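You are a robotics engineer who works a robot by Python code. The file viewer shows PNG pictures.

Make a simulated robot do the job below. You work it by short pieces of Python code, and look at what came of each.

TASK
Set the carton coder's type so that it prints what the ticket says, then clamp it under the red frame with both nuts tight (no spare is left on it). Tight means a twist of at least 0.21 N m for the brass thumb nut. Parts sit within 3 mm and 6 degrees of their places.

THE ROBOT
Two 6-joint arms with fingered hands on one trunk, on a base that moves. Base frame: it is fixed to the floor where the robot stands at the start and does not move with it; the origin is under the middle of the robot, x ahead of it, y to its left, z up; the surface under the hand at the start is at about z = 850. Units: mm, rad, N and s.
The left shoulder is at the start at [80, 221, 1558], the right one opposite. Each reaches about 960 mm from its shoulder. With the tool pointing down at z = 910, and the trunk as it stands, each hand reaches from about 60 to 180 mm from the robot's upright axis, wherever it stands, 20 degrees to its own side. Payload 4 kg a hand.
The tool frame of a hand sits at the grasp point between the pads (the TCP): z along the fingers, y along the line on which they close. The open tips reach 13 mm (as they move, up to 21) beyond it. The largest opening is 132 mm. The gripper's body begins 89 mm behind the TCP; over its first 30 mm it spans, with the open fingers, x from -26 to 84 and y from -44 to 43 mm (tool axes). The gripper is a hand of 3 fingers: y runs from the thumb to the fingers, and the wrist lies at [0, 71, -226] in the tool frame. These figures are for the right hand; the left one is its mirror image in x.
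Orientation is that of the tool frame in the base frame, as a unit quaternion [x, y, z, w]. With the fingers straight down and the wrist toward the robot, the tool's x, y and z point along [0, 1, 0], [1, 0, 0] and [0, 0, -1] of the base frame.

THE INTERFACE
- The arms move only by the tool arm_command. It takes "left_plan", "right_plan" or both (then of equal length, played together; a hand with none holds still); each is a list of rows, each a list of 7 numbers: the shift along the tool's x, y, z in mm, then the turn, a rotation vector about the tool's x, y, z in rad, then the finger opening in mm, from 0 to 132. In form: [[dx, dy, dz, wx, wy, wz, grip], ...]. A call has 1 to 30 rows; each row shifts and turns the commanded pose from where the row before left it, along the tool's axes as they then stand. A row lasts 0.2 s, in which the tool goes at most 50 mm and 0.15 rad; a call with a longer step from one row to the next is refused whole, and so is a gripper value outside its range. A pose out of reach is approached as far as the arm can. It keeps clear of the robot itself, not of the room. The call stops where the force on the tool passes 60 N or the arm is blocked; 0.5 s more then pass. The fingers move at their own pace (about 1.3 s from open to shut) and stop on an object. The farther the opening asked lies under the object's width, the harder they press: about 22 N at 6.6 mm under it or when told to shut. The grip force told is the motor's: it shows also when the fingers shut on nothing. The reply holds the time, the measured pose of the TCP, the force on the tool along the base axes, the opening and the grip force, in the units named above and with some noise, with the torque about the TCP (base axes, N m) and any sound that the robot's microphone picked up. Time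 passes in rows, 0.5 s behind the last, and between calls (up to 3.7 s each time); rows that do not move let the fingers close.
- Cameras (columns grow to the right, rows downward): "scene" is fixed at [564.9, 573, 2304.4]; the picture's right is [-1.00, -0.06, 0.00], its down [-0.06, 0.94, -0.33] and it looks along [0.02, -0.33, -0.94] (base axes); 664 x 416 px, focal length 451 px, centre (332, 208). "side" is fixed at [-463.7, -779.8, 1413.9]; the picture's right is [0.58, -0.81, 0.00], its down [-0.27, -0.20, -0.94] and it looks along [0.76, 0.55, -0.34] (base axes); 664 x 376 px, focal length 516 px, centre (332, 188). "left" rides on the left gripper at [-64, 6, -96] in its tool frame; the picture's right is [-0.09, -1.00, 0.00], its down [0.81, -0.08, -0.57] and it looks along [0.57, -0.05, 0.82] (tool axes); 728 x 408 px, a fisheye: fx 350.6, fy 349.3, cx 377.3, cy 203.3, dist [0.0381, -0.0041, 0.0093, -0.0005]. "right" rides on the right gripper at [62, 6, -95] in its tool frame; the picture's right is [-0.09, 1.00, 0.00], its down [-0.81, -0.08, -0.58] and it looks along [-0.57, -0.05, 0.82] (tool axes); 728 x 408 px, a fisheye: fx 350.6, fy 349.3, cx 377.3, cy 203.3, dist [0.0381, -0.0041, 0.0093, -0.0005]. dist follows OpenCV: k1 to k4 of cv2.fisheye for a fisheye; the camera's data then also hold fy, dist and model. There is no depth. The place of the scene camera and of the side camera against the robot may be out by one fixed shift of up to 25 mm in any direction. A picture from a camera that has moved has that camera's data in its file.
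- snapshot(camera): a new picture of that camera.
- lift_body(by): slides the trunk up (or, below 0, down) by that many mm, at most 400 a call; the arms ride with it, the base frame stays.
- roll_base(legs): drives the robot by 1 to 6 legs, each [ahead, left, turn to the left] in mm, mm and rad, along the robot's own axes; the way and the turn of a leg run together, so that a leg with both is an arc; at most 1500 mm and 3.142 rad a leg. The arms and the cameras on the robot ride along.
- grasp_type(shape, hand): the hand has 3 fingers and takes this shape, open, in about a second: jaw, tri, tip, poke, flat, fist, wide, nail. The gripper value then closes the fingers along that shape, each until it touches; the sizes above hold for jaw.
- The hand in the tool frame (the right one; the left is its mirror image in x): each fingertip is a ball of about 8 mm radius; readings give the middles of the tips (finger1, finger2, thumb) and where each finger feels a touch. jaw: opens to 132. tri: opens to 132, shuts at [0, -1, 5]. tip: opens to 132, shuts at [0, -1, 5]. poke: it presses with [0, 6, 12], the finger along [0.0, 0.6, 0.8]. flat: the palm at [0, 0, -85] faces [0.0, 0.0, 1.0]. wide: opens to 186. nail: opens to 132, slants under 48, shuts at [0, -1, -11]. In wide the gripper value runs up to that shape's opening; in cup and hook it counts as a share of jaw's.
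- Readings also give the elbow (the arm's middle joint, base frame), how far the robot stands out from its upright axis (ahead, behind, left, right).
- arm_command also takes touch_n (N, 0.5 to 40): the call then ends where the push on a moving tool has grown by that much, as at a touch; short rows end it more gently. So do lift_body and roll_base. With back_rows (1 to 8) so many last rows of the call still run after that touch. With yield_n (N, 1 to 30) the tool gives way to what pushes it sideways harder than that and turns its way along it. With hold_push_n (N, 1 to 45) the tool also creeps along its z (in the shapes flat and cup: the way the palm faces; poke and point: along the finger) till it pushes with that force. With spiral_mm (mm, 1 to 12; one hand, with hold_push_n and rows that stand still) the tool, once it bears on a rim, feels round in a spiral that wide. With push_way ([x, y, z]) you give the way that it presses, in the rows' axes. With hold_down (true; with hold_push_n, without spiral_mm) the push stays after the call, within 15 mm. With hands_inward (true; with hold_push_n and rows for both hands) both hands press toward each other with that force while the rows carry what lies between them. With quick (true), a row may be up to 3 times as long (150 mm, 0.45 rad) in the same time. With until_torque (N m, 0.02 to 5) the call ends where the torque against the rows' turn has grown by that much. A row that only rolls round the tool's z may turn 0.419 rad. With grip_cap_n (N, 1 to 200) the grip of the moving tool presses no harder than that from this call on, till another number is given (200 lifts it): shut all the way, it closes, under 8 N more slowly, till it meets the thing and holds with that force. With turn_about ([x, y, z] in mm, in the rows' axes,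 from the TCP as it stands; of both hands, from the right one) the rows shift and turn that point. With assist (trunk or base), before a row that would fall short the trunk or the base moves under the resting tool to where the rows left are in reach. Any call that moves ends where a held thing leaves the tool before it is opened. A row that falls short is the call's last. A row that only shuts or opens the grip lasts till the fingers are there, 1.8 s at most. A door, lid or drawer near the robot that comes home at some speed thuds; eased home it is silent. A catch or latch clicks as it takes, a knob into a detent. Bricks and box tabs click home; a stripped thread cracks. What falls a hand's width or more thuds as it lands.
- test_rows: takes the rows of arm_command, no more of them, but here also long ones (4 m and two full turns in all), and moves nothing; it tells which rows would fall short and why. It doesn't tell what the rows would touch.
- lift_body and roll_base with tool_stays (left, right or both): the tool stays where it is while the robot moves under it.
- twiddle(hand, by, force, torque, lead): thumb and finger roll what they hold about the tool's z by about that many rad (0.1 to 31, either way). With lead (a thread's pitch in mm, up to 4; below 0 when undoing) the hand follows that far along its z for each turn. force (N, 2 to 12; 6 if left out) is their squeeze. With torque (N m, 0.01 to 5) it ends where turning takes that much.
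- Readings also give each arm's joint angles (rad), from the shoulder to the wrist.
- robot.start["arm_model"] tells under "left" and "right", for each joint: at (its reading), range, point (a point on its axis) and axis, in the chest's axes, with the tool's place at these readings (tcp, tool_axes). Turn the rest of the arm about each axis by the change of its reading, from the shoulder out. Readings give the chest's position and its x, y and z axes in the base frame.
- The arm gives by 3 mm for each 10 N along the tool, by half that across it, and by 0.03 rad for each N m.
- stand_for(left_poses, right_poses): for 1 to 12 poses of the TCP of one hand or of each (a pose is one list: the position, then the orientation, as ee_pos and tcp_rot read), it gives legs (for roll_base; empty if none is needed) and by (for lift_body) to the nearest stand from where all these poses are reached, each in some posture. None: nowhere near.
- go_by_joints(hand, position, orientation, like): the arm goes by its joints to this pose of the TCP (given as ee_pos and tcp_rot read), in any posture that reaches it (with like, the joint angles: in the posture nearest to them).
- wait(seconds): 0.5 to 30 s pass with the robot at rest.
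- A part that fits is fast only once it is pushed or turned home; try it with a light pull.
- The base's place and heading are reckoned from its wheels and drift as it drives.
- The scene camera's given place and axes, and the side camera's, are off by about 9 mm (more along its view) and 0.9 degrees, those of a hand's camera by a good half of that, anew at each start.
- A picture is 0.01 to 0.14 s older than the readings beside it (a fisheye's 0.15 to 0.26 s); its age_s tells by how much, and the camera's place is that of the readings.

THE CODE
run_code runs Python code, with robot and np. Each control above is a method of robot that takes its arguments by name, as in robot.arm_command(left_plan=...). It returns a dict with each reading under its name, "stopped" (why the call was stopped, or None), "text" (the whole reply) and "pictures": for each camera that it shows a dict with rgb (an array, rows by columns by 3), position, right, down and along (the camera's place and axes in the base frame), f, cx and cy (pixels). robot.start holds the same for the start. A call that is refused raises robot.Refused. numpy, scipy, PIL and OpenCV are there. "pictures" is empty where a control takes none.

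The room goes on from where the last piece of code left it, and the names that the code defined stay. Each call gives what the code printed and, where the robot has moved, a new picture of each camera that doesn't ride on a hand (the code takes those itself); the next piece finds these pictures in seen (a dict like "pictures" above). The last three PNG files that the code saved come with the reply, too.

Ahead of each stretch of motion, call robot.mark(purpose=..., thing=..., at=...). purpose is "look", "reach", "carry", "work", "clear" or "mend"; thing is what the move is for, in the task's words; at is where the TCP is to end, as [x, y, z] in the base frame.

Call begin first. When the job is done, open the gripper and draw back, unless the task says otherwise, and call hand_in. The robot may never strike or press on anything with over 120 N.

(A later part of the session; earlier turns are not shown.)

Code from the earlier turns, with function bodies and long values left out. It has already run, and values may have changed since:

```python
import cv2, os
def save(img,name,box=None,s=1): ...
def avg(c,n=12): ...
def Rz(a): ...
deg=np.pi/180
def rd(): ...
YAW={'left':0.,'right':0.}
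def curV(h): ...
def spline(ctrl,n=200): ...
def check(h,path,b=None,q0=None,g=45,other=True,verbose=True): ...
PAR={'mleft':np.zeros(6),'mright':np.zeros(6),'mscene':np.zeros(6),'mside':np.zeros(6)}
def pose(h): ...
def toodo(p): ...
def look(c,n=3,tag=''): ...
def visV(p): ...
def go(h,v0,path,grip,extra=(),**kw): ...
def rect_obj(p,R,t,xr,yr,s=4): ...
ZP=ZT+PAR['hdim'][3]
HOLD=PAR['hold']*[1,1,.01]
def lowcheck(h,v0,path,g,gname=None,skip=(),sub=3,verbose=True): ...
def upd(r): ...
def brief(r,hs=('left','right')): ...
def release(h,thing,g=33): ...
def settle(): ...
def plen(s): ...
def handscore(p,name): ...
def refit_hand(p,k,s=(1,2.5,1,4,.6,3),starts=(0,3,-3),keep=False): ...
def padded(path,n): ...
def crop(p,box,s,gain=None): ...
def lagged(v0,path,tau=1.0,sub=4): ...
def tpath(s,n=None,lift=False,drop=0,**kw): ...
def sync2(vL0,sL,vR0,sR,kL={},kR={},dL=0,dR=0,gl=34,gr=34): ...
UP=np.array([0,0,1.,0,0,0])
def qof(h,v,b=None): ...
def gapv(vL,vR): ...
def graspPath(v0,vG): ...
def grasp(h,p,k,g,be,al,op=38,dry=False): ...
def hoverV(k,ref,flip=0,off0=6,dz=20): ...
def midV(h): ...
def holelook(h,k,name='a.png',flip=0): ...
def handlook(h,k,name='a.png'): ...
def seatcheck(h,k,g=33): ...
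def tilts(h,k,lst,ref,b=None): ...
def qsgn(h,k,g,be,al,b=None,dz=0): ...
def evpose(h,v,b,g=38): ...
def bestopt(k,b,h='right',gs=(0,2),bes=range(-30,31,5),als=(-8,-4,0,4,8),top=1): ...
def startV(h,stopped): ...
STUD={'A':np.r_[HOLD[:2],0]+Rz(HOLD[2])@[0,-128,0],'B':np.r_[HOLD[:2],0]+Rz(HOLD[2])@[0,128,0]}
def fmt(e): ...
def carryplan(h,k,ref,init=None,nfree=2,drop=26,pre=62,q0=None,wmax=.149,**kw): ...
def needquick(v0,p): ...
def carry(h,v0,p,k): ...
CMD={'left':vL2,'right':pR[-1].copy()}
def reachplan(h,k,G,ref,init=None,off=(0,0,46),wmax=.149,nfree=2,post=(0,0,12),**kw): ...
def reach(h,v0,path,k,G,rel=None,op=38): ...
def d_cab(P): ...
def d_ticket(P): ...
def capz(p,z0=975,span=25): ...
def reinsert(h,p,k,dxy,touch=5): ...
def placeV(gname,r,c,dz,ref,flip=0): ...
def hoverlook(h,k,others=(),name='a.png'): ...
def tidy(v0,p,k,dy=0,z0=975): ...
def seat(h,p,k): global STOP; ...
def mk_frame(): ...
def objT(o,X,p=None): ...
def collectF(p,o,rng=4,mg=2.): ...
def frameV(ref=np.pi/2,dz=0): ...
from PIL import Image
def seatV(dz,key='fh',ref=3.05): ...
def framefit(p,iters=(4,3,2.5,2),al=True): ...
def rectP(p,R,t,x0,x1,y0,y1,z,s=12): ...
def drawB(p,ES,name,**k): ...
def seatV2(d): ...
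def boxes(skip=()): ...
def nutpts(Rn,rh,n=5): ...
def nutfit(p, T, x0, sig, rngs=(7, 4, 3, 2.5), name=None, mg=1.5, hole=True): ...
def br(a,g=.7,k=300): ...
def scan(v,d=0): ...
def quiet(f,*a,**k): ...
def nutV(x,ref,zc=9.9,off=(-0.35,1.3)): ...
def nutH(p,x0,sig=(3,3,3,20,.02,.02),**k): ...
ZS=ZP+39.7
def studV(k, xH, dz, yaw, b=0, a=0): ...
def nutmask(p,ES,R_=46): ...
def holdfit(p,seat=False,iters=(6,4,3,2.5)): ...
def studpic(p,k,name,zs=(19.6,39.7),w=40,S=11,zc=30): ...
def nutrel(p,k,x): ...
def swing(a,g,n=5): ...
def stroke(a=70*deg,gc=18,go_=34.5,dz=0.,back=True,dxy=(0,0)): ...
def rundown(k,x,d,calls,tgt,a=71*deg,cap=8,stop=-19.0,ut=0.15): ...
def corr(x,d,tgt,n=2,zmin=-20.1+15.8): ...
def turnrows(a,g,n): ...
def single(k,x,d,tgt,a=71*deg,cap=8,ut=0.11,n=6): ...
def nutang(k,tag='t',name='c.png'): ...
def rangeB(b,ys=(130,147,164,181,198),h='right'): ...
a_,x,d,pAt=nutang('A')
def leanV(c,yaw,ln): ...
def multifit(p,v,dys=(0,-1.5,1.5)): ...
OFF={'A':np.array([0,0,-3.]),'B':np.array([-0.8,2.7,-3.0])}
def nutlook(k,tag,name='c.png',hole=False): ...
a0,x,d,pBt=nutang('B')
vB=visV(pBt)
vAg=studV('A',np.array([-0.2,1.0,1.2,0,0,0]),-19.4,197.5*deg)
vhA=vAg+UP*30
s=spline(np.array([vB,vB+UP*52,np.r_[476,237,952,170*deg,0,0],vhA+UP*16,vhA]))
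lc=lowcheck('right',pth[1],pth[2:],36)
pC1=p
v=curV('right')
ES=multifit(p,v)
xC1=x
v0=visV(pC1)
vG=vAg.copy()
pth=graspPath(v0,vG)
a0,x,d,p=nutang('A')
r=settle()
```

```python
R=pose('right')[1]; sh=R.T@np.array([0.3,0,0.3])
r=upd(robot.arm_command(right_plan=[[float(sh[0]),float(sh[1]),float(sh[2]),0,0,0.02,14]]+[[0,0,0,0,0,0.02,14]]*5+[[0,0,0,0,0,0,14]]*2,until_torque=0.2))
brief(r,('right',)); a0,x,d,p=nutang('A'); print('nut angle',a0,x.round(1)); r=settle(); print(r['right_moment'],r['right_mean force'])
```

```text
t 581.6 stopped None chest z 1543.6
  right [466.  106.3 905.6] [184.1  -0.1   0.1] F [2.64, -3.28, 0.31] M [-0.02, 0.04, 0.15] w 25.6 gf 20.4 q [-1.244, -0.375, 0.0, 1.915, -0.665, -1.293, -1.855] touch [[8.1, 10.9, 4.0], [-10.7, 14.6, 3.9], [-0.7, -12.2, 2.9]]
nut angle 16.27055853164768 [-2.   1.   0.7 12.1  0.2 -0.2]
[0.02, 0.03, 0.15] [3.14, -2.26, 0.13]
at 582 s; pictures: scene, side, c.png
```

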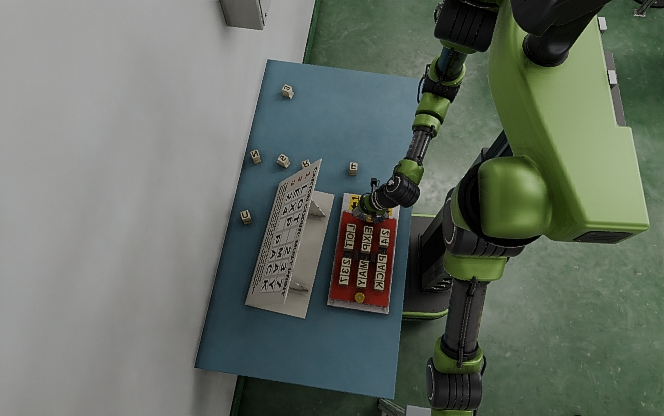

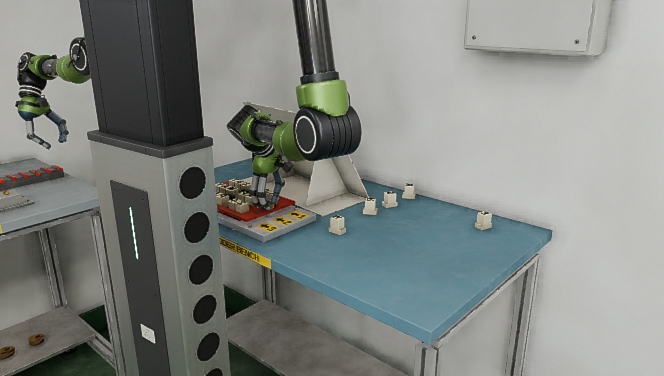

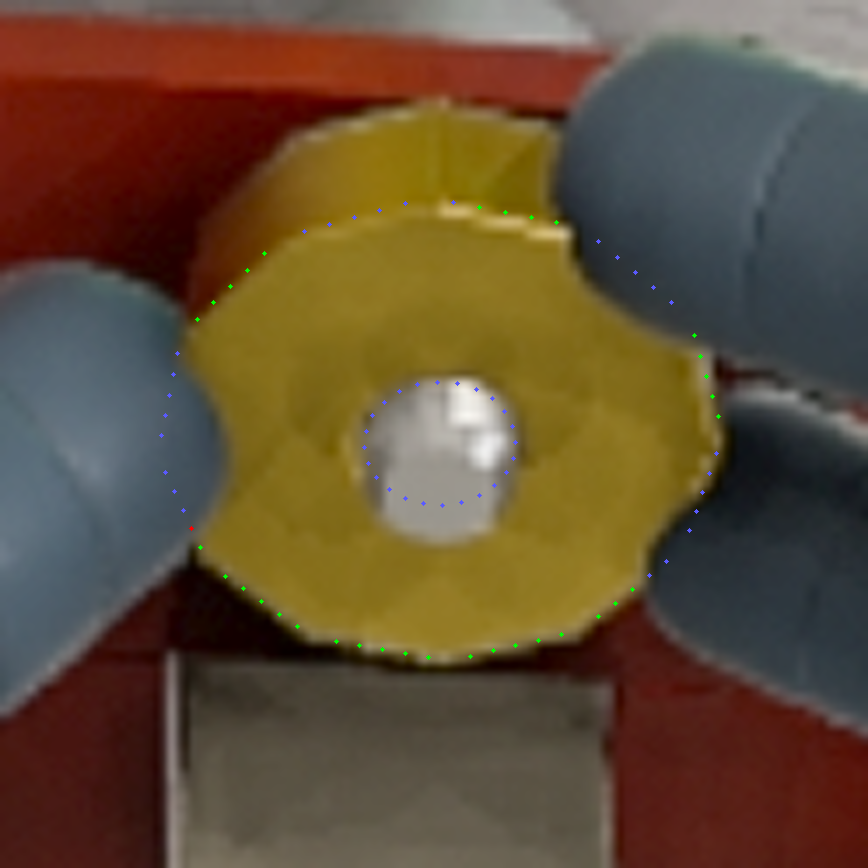

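```python
r=rd(); print({k:v for k,v in r.items() if k.startswith('right')}); print(r['text'][-500:])
print('B tight',pBt['tips'],'A tight',pAt['tips'])
save(p['rgb'],'a.png',box=(230,100,530,330),s=4); save(pAt['rgb'],'b.png',box=(230,100,530,330),s=4)
```

```text
{'right_ee_pos': [465.1, 105.6, 905.7], 'right_tcp_rot': [0.732, -0.681, 0.0, 0.0], 'right_contact_force': [4.2, -1.6, 0.3], 'right_moment': [0.02, 0.03, 0.15], 'right_gripper_width': 25.6, 'right_grasp_force': 20.4, 'right_shape': 'tip', 'right_fingertips': [[11.8, 15.7, 4.0], [-12.7, 19.3, 4.5], [0.9, -19.0, 3.6]], 'right_joint angles': [-1.244, -0.375, 0.0, 1.915, -0.665, -1.295, -1.855], 'right_elbow': [284.9, -224.4, 1180.0], 'right_mean force': [3.14, -2.26, 0.13], 'right_touch': [[7.6, 11.0, 4.3], [-10.1, 13.8, 4.1], [-1.2, -12.8, 3.3]]}
ingertips: [[11.8, 15.7, 4.0], [-12.7, 19.3, 4.5], [0.9, -19.0, 3.6]]
right_touch: [[7.6, 11.0, 4.3], [-10.1, 13.8, 4.1], [-1.2, -12.8, 3.3]]
right_joint angles: [-1.244, -0.375, 0.0, 1.915, -0.665, -1.295, -1.855]
right_elbow: [284.9, -224.4, 1180.0]
trunk travel left (down, up): [-796.0, 44.0]
robot x, y, heading: [240.1, 91.6, 0.005]
stands out: [293.0, 290.0, 876.0, 385.0]
chest position: [238.6, 94.6, 1543.7]
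chest axes: [[1.0, 0.006, -0.0008], [-0.006, 1.0, -0.0014], [0.0008, 0.0014, 1.0]]
B tight [[ 12.3  15.2   4. ]
 [-12.1  17.3   4.6]
 [  0.3 -19.6   3.5]] A tight [[ 12.   18.8   5.2]
 [-12.3  17.9   4.1]
 [  0.2 -18.2   2.7]]
at 582 s; pictures: a.png, b.png
```

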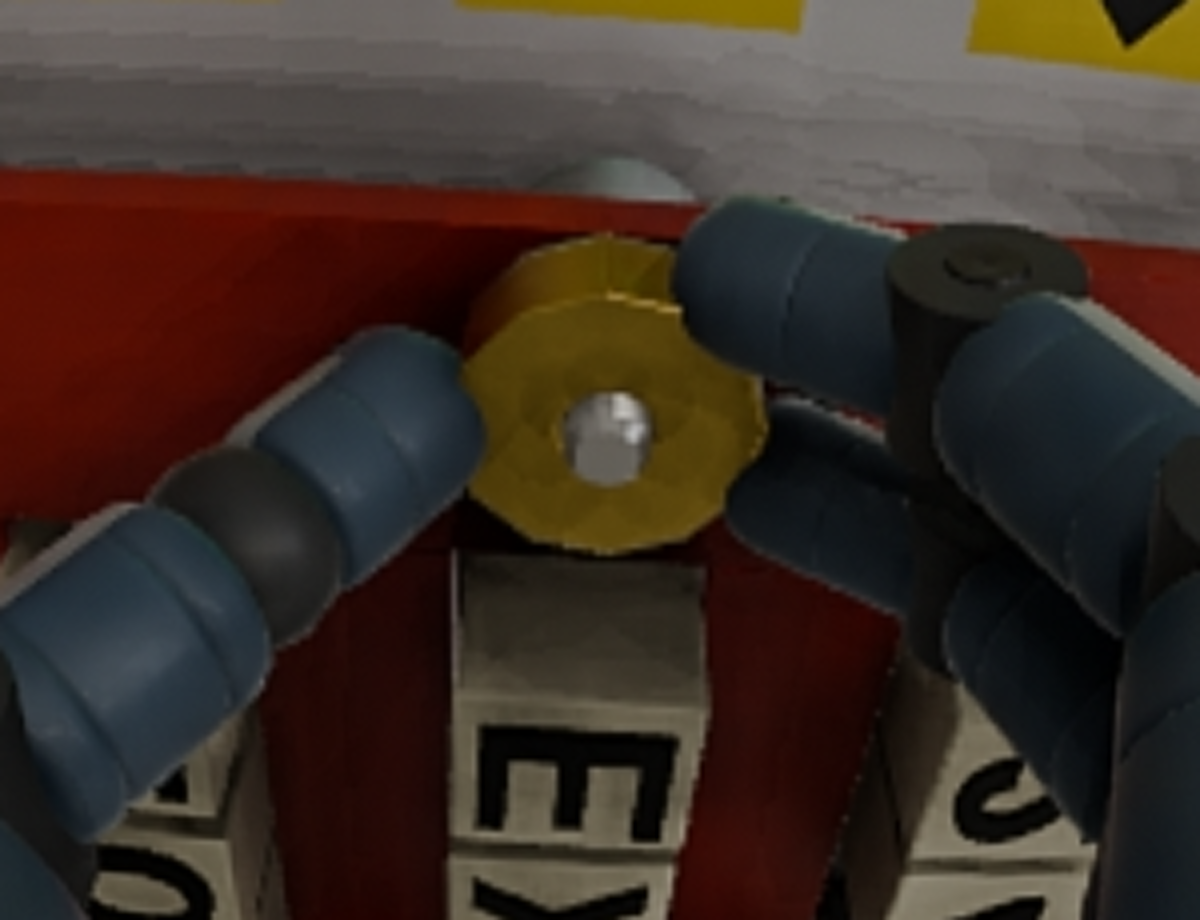

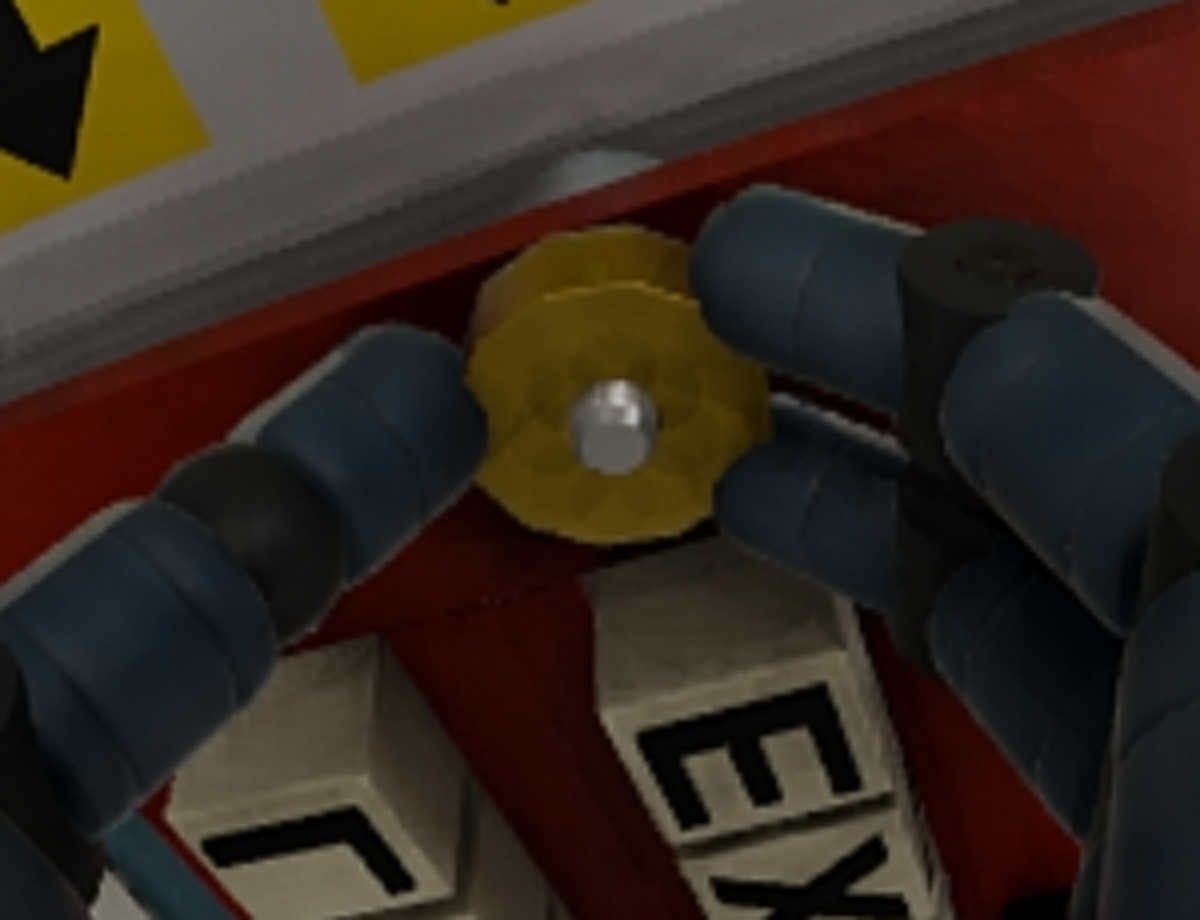

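```python
robot.mark(purpose='mend',thing='first brass thumb nut',at=toodo(pose('right')[0]))
r=upd(robot.arm_command(right_plan=[[0,0,0,0,0,0,34.5],[-0.7,-0.1,0.3,0,0,0.14,34.5],[-0.6,0,0.3,0,0,0.14,34.5],[0,0,0,0,0,0,34.5]])); brief(r,('right',))
a0,x,d,p=nutang('A'); print('nut angle',a0,x.round(1),d.round(1))
```

```text
t 584.0 stopped None chest z 1543.3
  right [466.2 111.1 905.5] [167.7  -0.3   0.1] F [1.2, -0.6, -0.5] M [0.01, 0.01, -0.02] w 34.5 gf 0.1 q [-1.265, -0.318, 0.0, 1.871, -0.698, -1.496, -1.621] touch None
nut angle 14.62979385220737 [ 2.8  0.6 -0.6 -3.3 -0.1  0.2] [  0.   -0.4 -19. ]
at 584 s; pictures: scene, side, c.png
```

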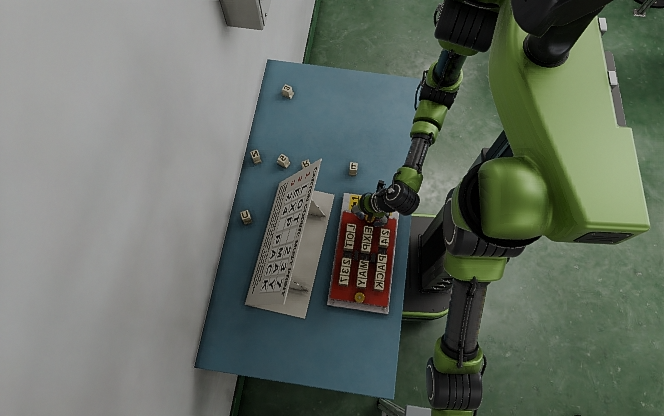

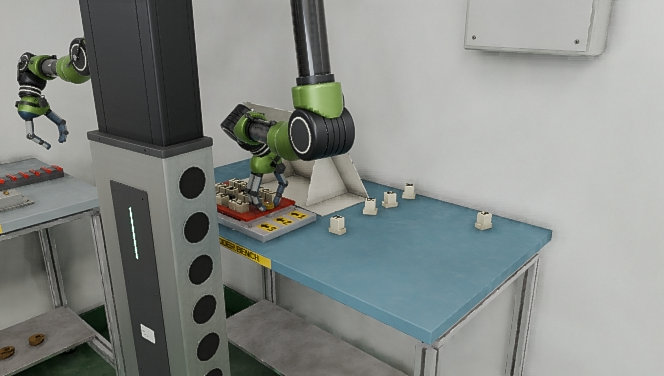

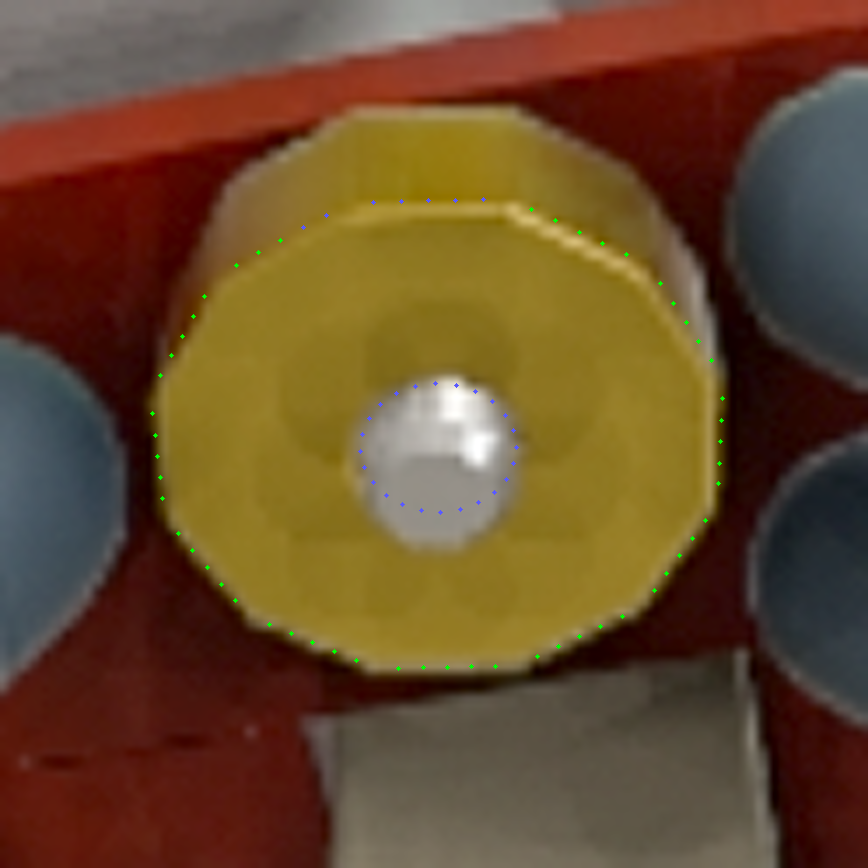

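```python
robot.mark(purpose='work',thing='first brass thumb nut',at=toodo(pose('right')[0]))
r=upd(robot.arm_command(right_plan=[[0,0,-0.3,0,0,0,34.5],[0,0,0,0,0,0,8],[0,0,0,0,0,0,8]]+[[0,0,0,0,0,0.025,8]]*9,grip_cap_n=30,until_torque=0.27))
brief(r,('right',)); print(r['right_fingertips']); a0,x,d,p=nutang('A'); print('nut angle',a0,x.round(1)); r=settle(); print(r['right_moment'],r['right_mean force'])
```

```text
t 588.6 stopped None chest z 1543.7
  right [467.5 111.2 903.4] [155.5  -0.4  -0.2] F [3.8, 1.5, 0.4] M [0.0, 0.01, 0.23] w 22.5 gf 21.6 q [-1.26, -0.278, 0.0, 1.84, -0.691, -1.635, -1.466] touch [[10.8, 14.0, 4.5], [-8.3, 11.1, 3.4], [2.6, -13.8, 3.1]]
[[11.8, 18.6, 3.9], [-12.5, 15.5, 3.3], [-0.6, -17.8, 3.1]]
nut angle 13.55099622864941 [ 3.6  0.9 -0.8  7.6  0.2 -0.5]
[0.03, -0.01, 0.31] [4.09, 2.77, 0.07]
at 589 s; pictures: scene, side, c.png
```

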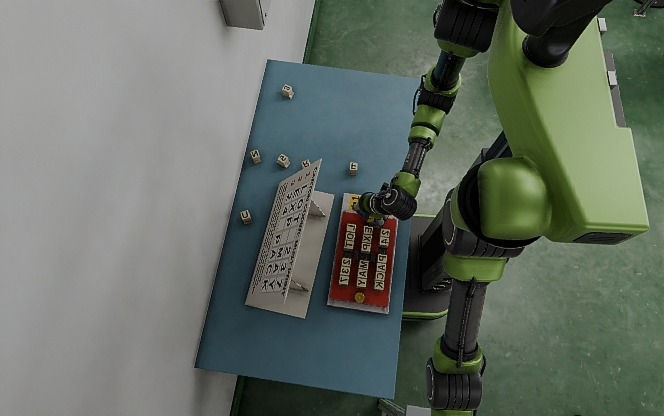

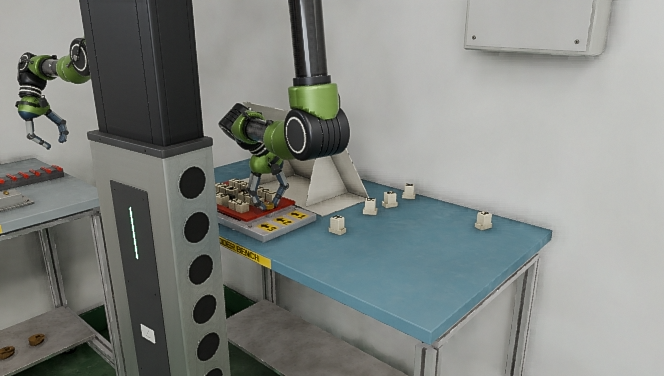

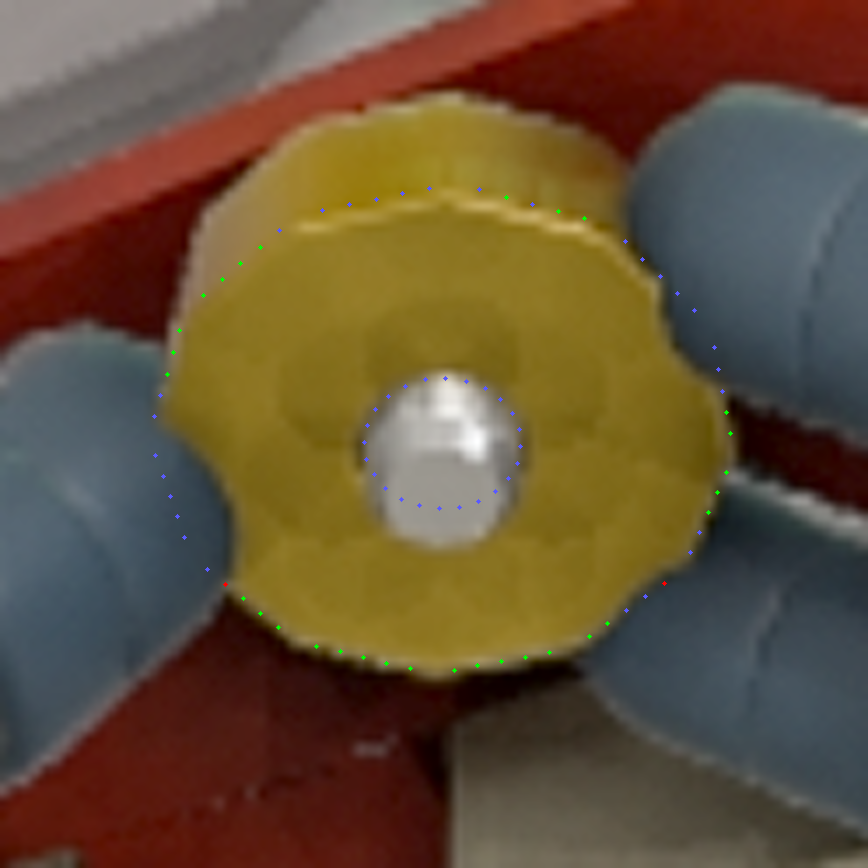

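```python
for i in range(3):
    r=settle(); print(r['right_moment'],r['right_mean force'],r['right_touch'])
a0,x,d,pAt2=nutang('A'); print('nut angle',a0,x.round(1)); vA2=visV(pAt2); print(vA2[:3].round(1),(vA2[3:]/deg).round(1))
save(br(pAt2['f32']),'a.png',box=(230,100,530,330),s=4)
```

```text
[0.03, 0.01, 0.27] [3.92, 2.97, -0.1] [[10.5, 14.5, 4.1], [-7.8, 10.4, 3.9], [1.6, -13.2, 3.3]]
[0.04, 0.05, 0.27] [4.19, 3.27, 0.38] [[10.3, 13.8, 5.9], [-7.5, 11.2, 4.5], [3.4, -13.7, 2.5]]
[0.03, 0.02, 0.26] [4.31, 3.08, 0.16] [[9.6, 13.7, 4.2], [-8.1, 10.3, 4.0], [1.7, -12.9, 2.8]]
nut angle 13.133075714450769 [ 3.2  0.8 -0.5  7.7  0.  -0.4]
[466.5 112.2 901.7] [155.4  -0.3  -0.1]
at 591 s; pictures: scene, side, c.png, a.png
```

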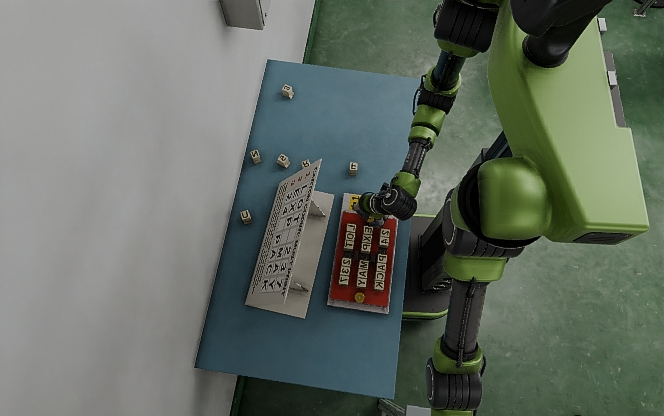

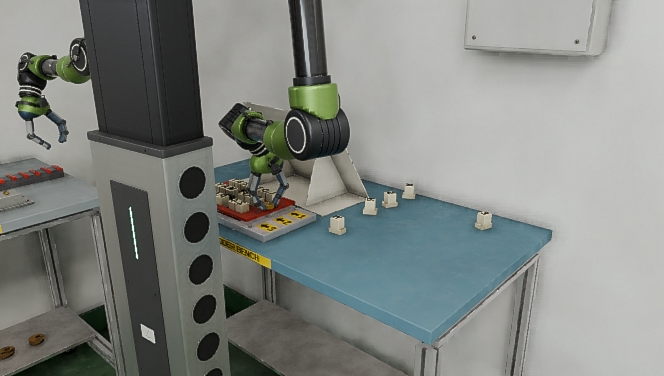

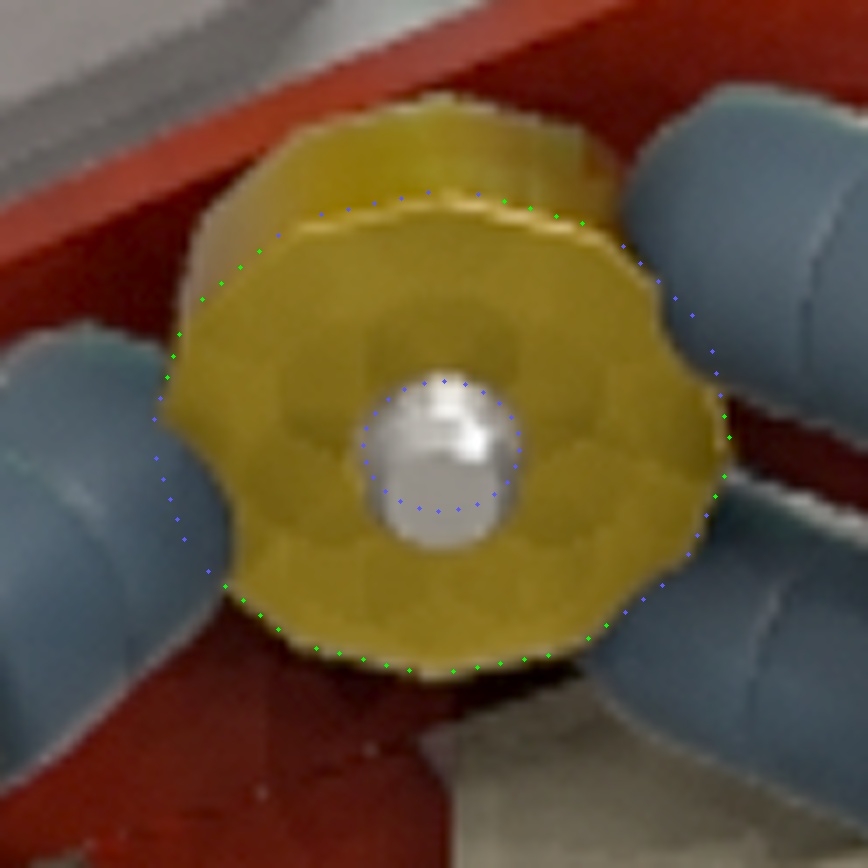

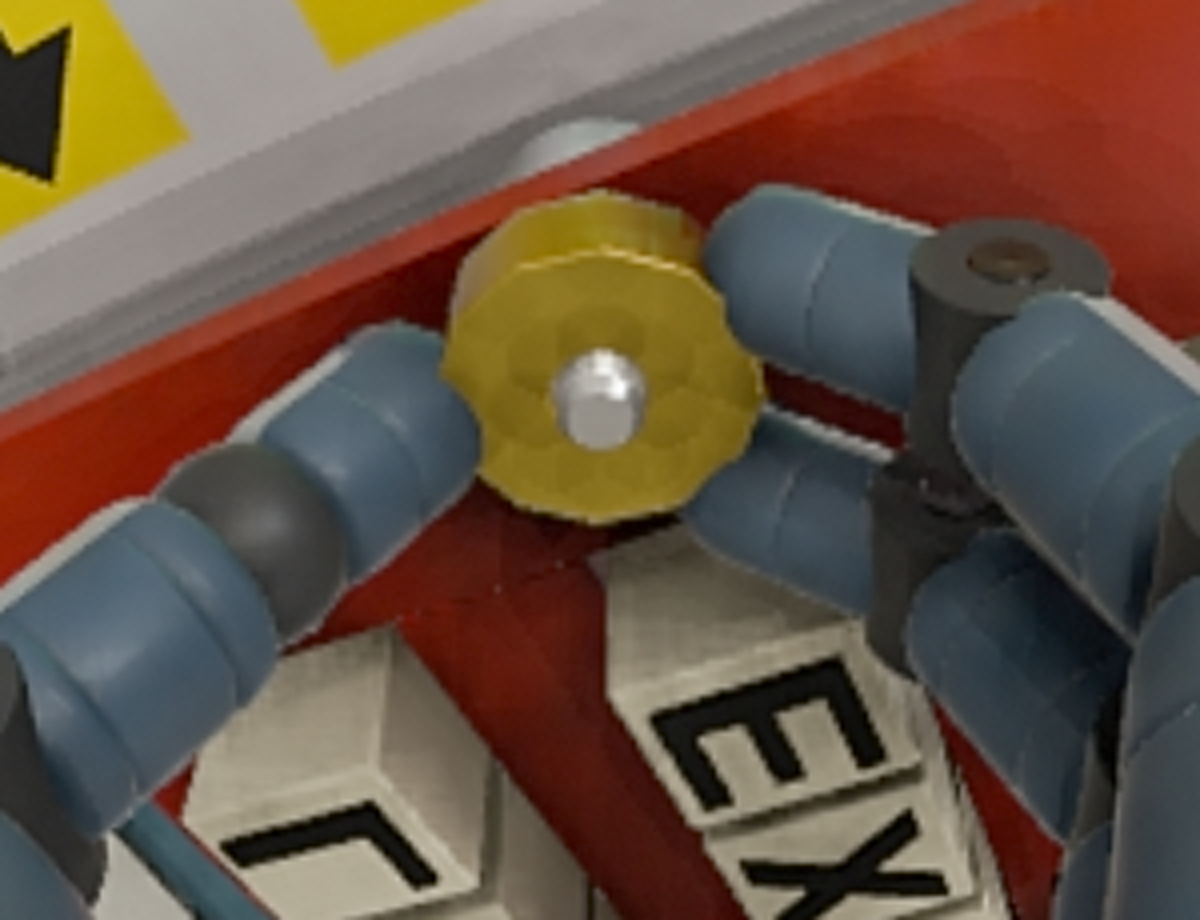

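```python
vE=np.r_[450,-10,1010,172*deg,0,0]
s=spline(np.array([vA2,vA2+UP*60,np.r_[456,50,995,166*deg,0,0],vE])); pth=tpath(s,lift=True); qs,cl=check('right',pth,g=50); lc=lowcheck('right',pth[1],pth[2:],44)
assert cl[:,1].min()>40 and cl[:,2].min()>25
r=release('right','first brass thumb nut',37)
robot.mark(purpose='clear',thing='carton coder',at=toodo(vE))
r=go('right',vA2,pth,[37,37]+list(np.round(np.linspace(41,60,len(pth)-2),1))); r=settle(); CMD['right']=vE.copy(); brief(r)
p=look('right',n=5,tag='final'); pEnd=p; save(br(p['f32']),'a.png',s=2)
pc=avg('scene',8); save(br(pc['f32']),'b.png',box=(225,140,425,330),s=6)
```

```text
right rows 8 joint margins [0.6  0.47 0.17 2.16 0.31 1.11] max dq [0.04 0.11 0.15 0.01 0.07 0.11] 
  clear wall/ticket/column/table/other [394.  98. 115.  45. 305.] at [0 0 1 0 3] q end [-1.12 -0.69  0.    2.39 -0.66 -1.48 -1.9 ]
  near: {('hand', 'E'): (6.7, 0.0)}
t 596.1 stopped None chest z 1541.5
  left [ 284.6  848.1 1000.6] [ -4.8 -18.9 -14.8] F [0.21, 0.25, 0.1] M [0.01, -0.03, 0.01] w 32.4 gf 0.2 q [1.592, 0.684, 0.0, 0.846, -0.485, -1.782, -1.798] touch None
  right [ 446.8  -12.  1012.7] [171.5   0.    0. ] F [-0.31, 0.48, 0.17] M [-0.03, 0.02, 0.0] w 59.8 gf 0.1 q [-1.129, -0.682, 0.0, 2.393, -0.665, -1.494, -1.88] touch None
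at 596 s; pictures: scene, side, a.png, b.png
```

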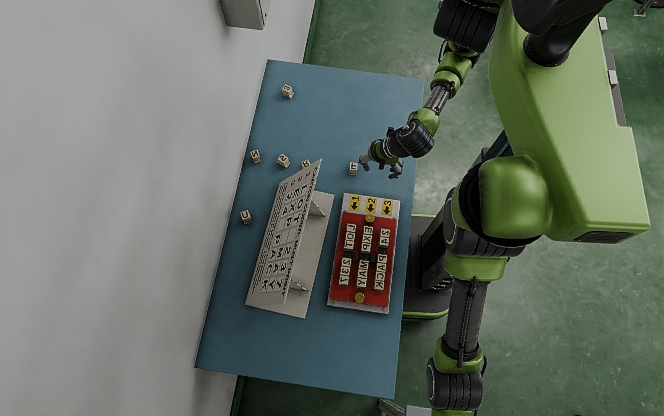

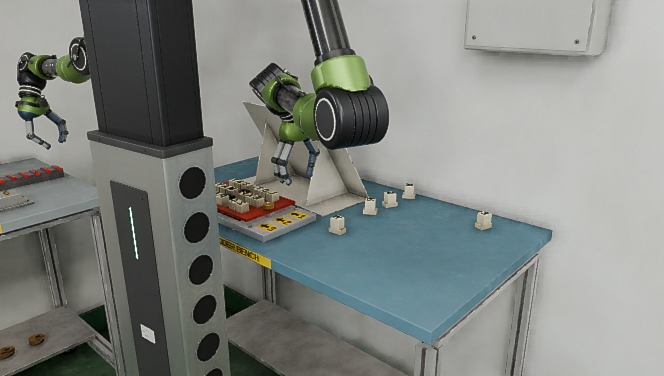

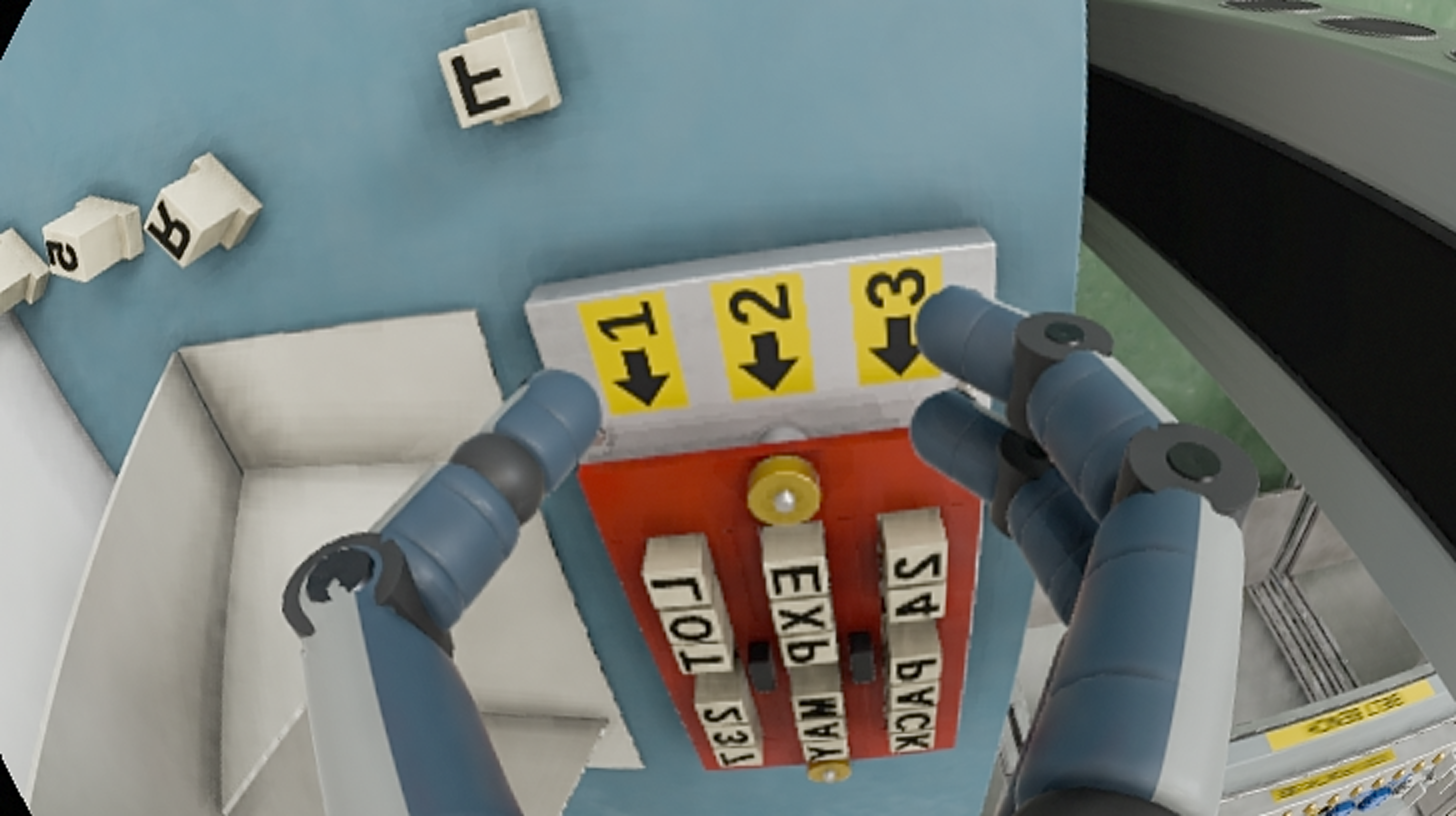

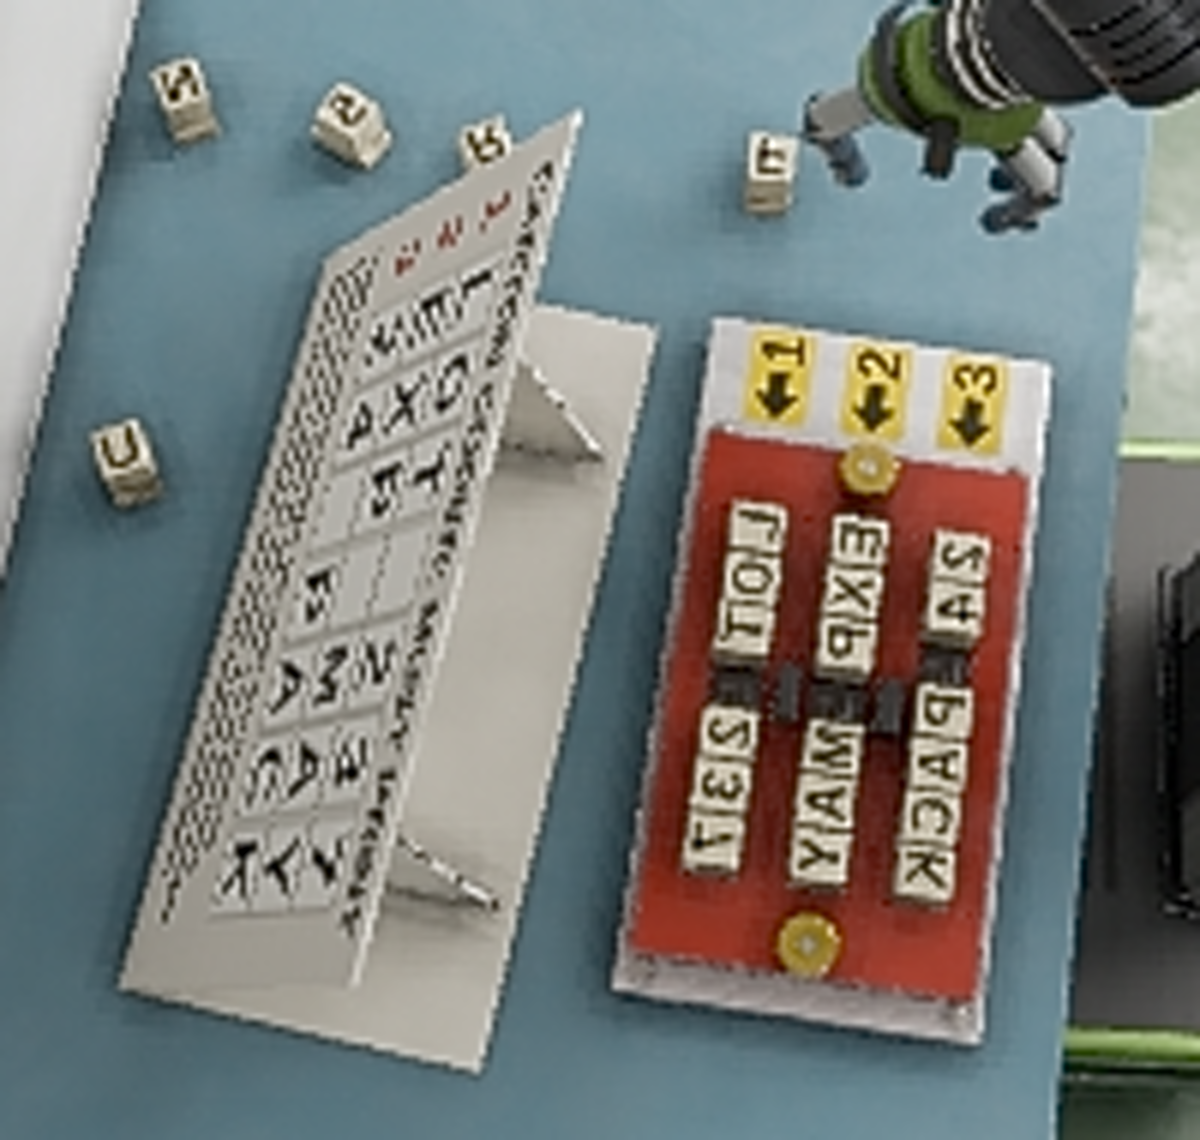

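```python
p=pEnd; v=curV('right'); v[:3]+=[-0.5,1.5,-2.5]; ES=multifit(p,v,dys=(0,-2,2)); s0=PAR['seat'].copy(); ES=holdfit(p,seat=True,iters=(3,2.5)); print('before',(s0-np.r_[HOLD[:2],ZP,0,0,0]).round(2))
R=Rz(HOLD[2]); im,_,_=rect_obj(p,R,np.r_[HOLD[:2],ZP+39],(-95,95),(-150,150),s=4)
Image.fromarray(br(im[:,::-1])).save('a.png')
st0=robot.start['pictures']['scene']['rgb']; Image.fromarray(np.hstack([cv2.resize(br(a[50:340,190:430]),None,fx=3,fy=3,interpolation=cv2.INTER_CUBIC) for a in (st0,pc['f32'])])).save('b.png')
```

```text
[np.int64(322), np.int64(320), np.int64(315)]
  n 368 med 0.3 inl 0.88 tool [ 445.82   -8.46 1009.47] [171.35   0.15   0.16]
  n 375 med 0.3 inl 0.85 tool [ 445.77   -7.82 1010.7 ] [171.36   0.55   0.22]
  seat [ 0.64  0.29 10.64 -1.12 -0.13  0.17]
before [ 0.35  0.09 11.73 -0.2  -0.27  0.16]
at 596 s; pictures: a.png, b.png
```

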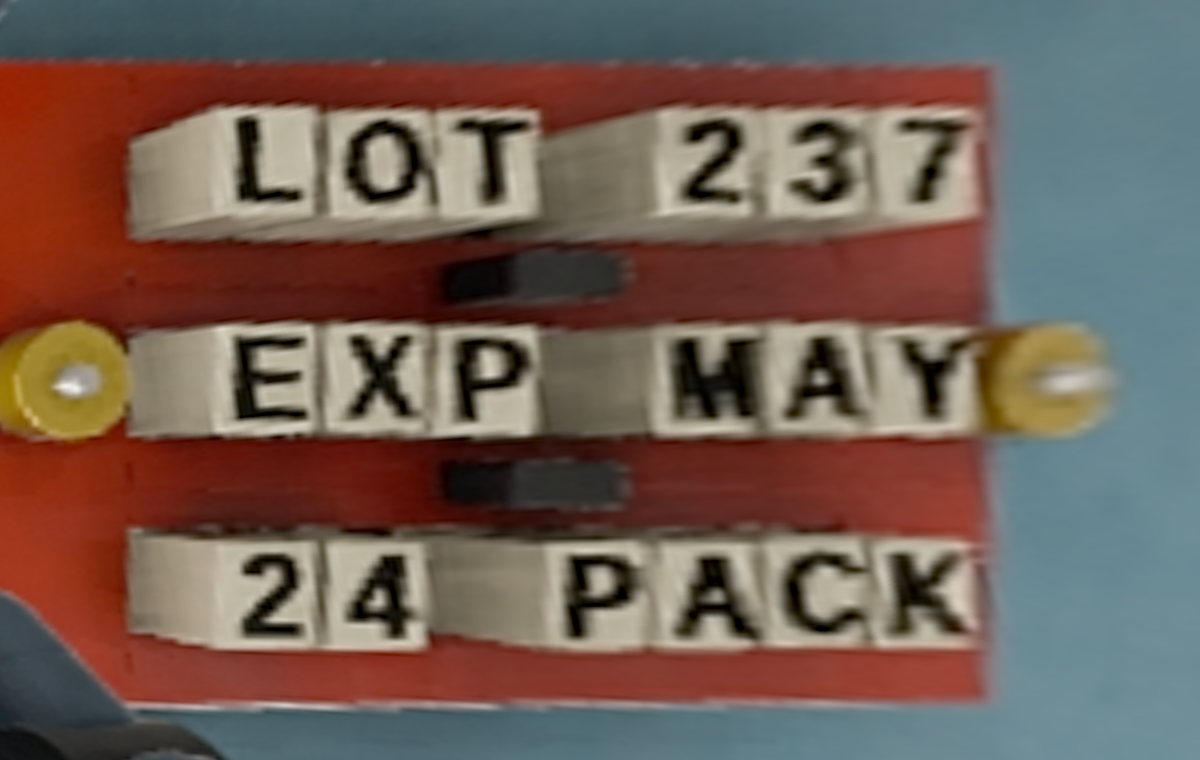

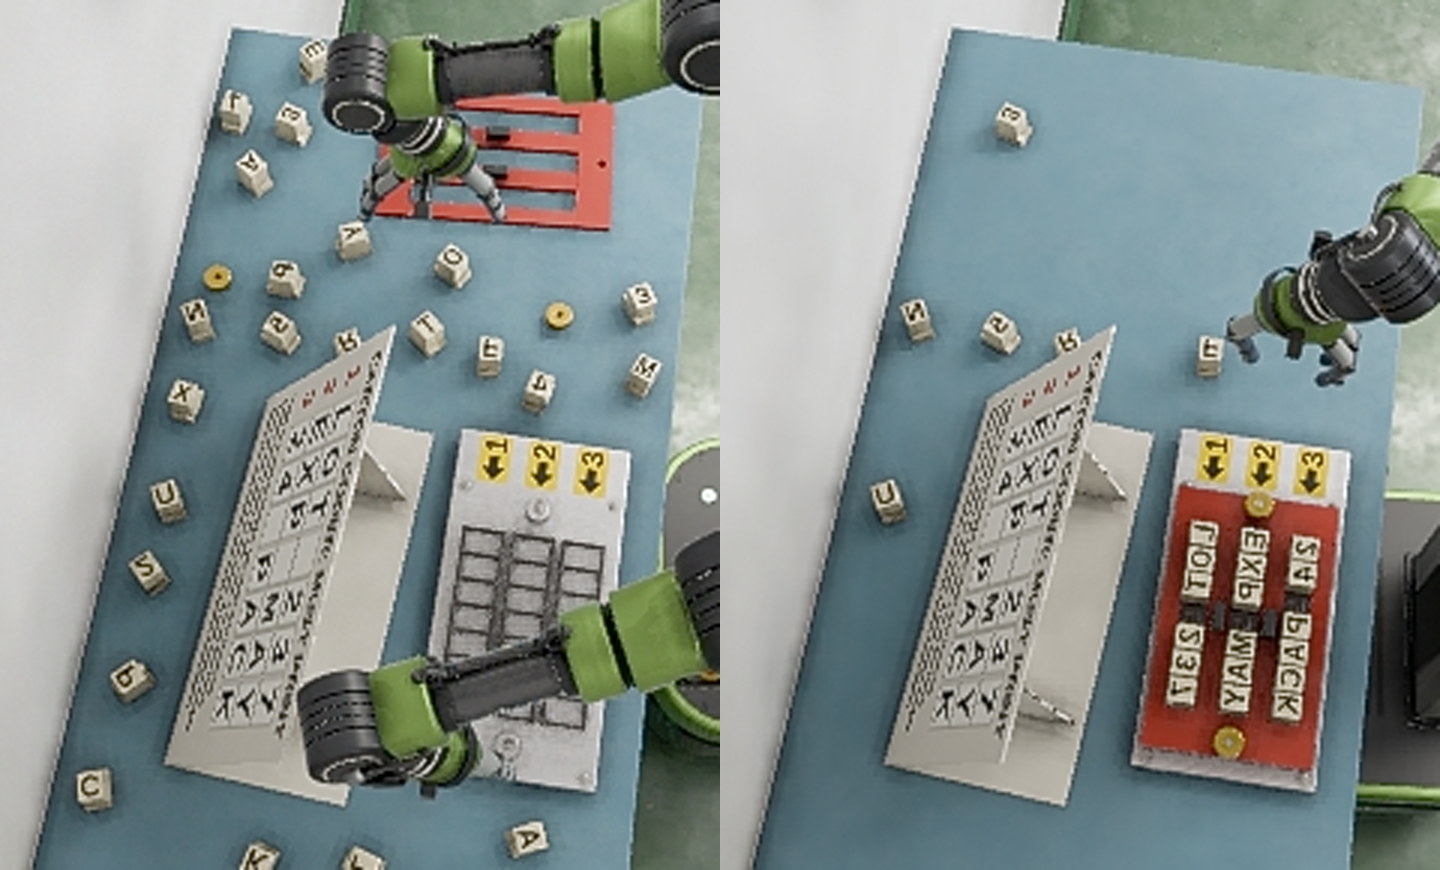

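Request:
hand_in()

```text
Handed in.
```

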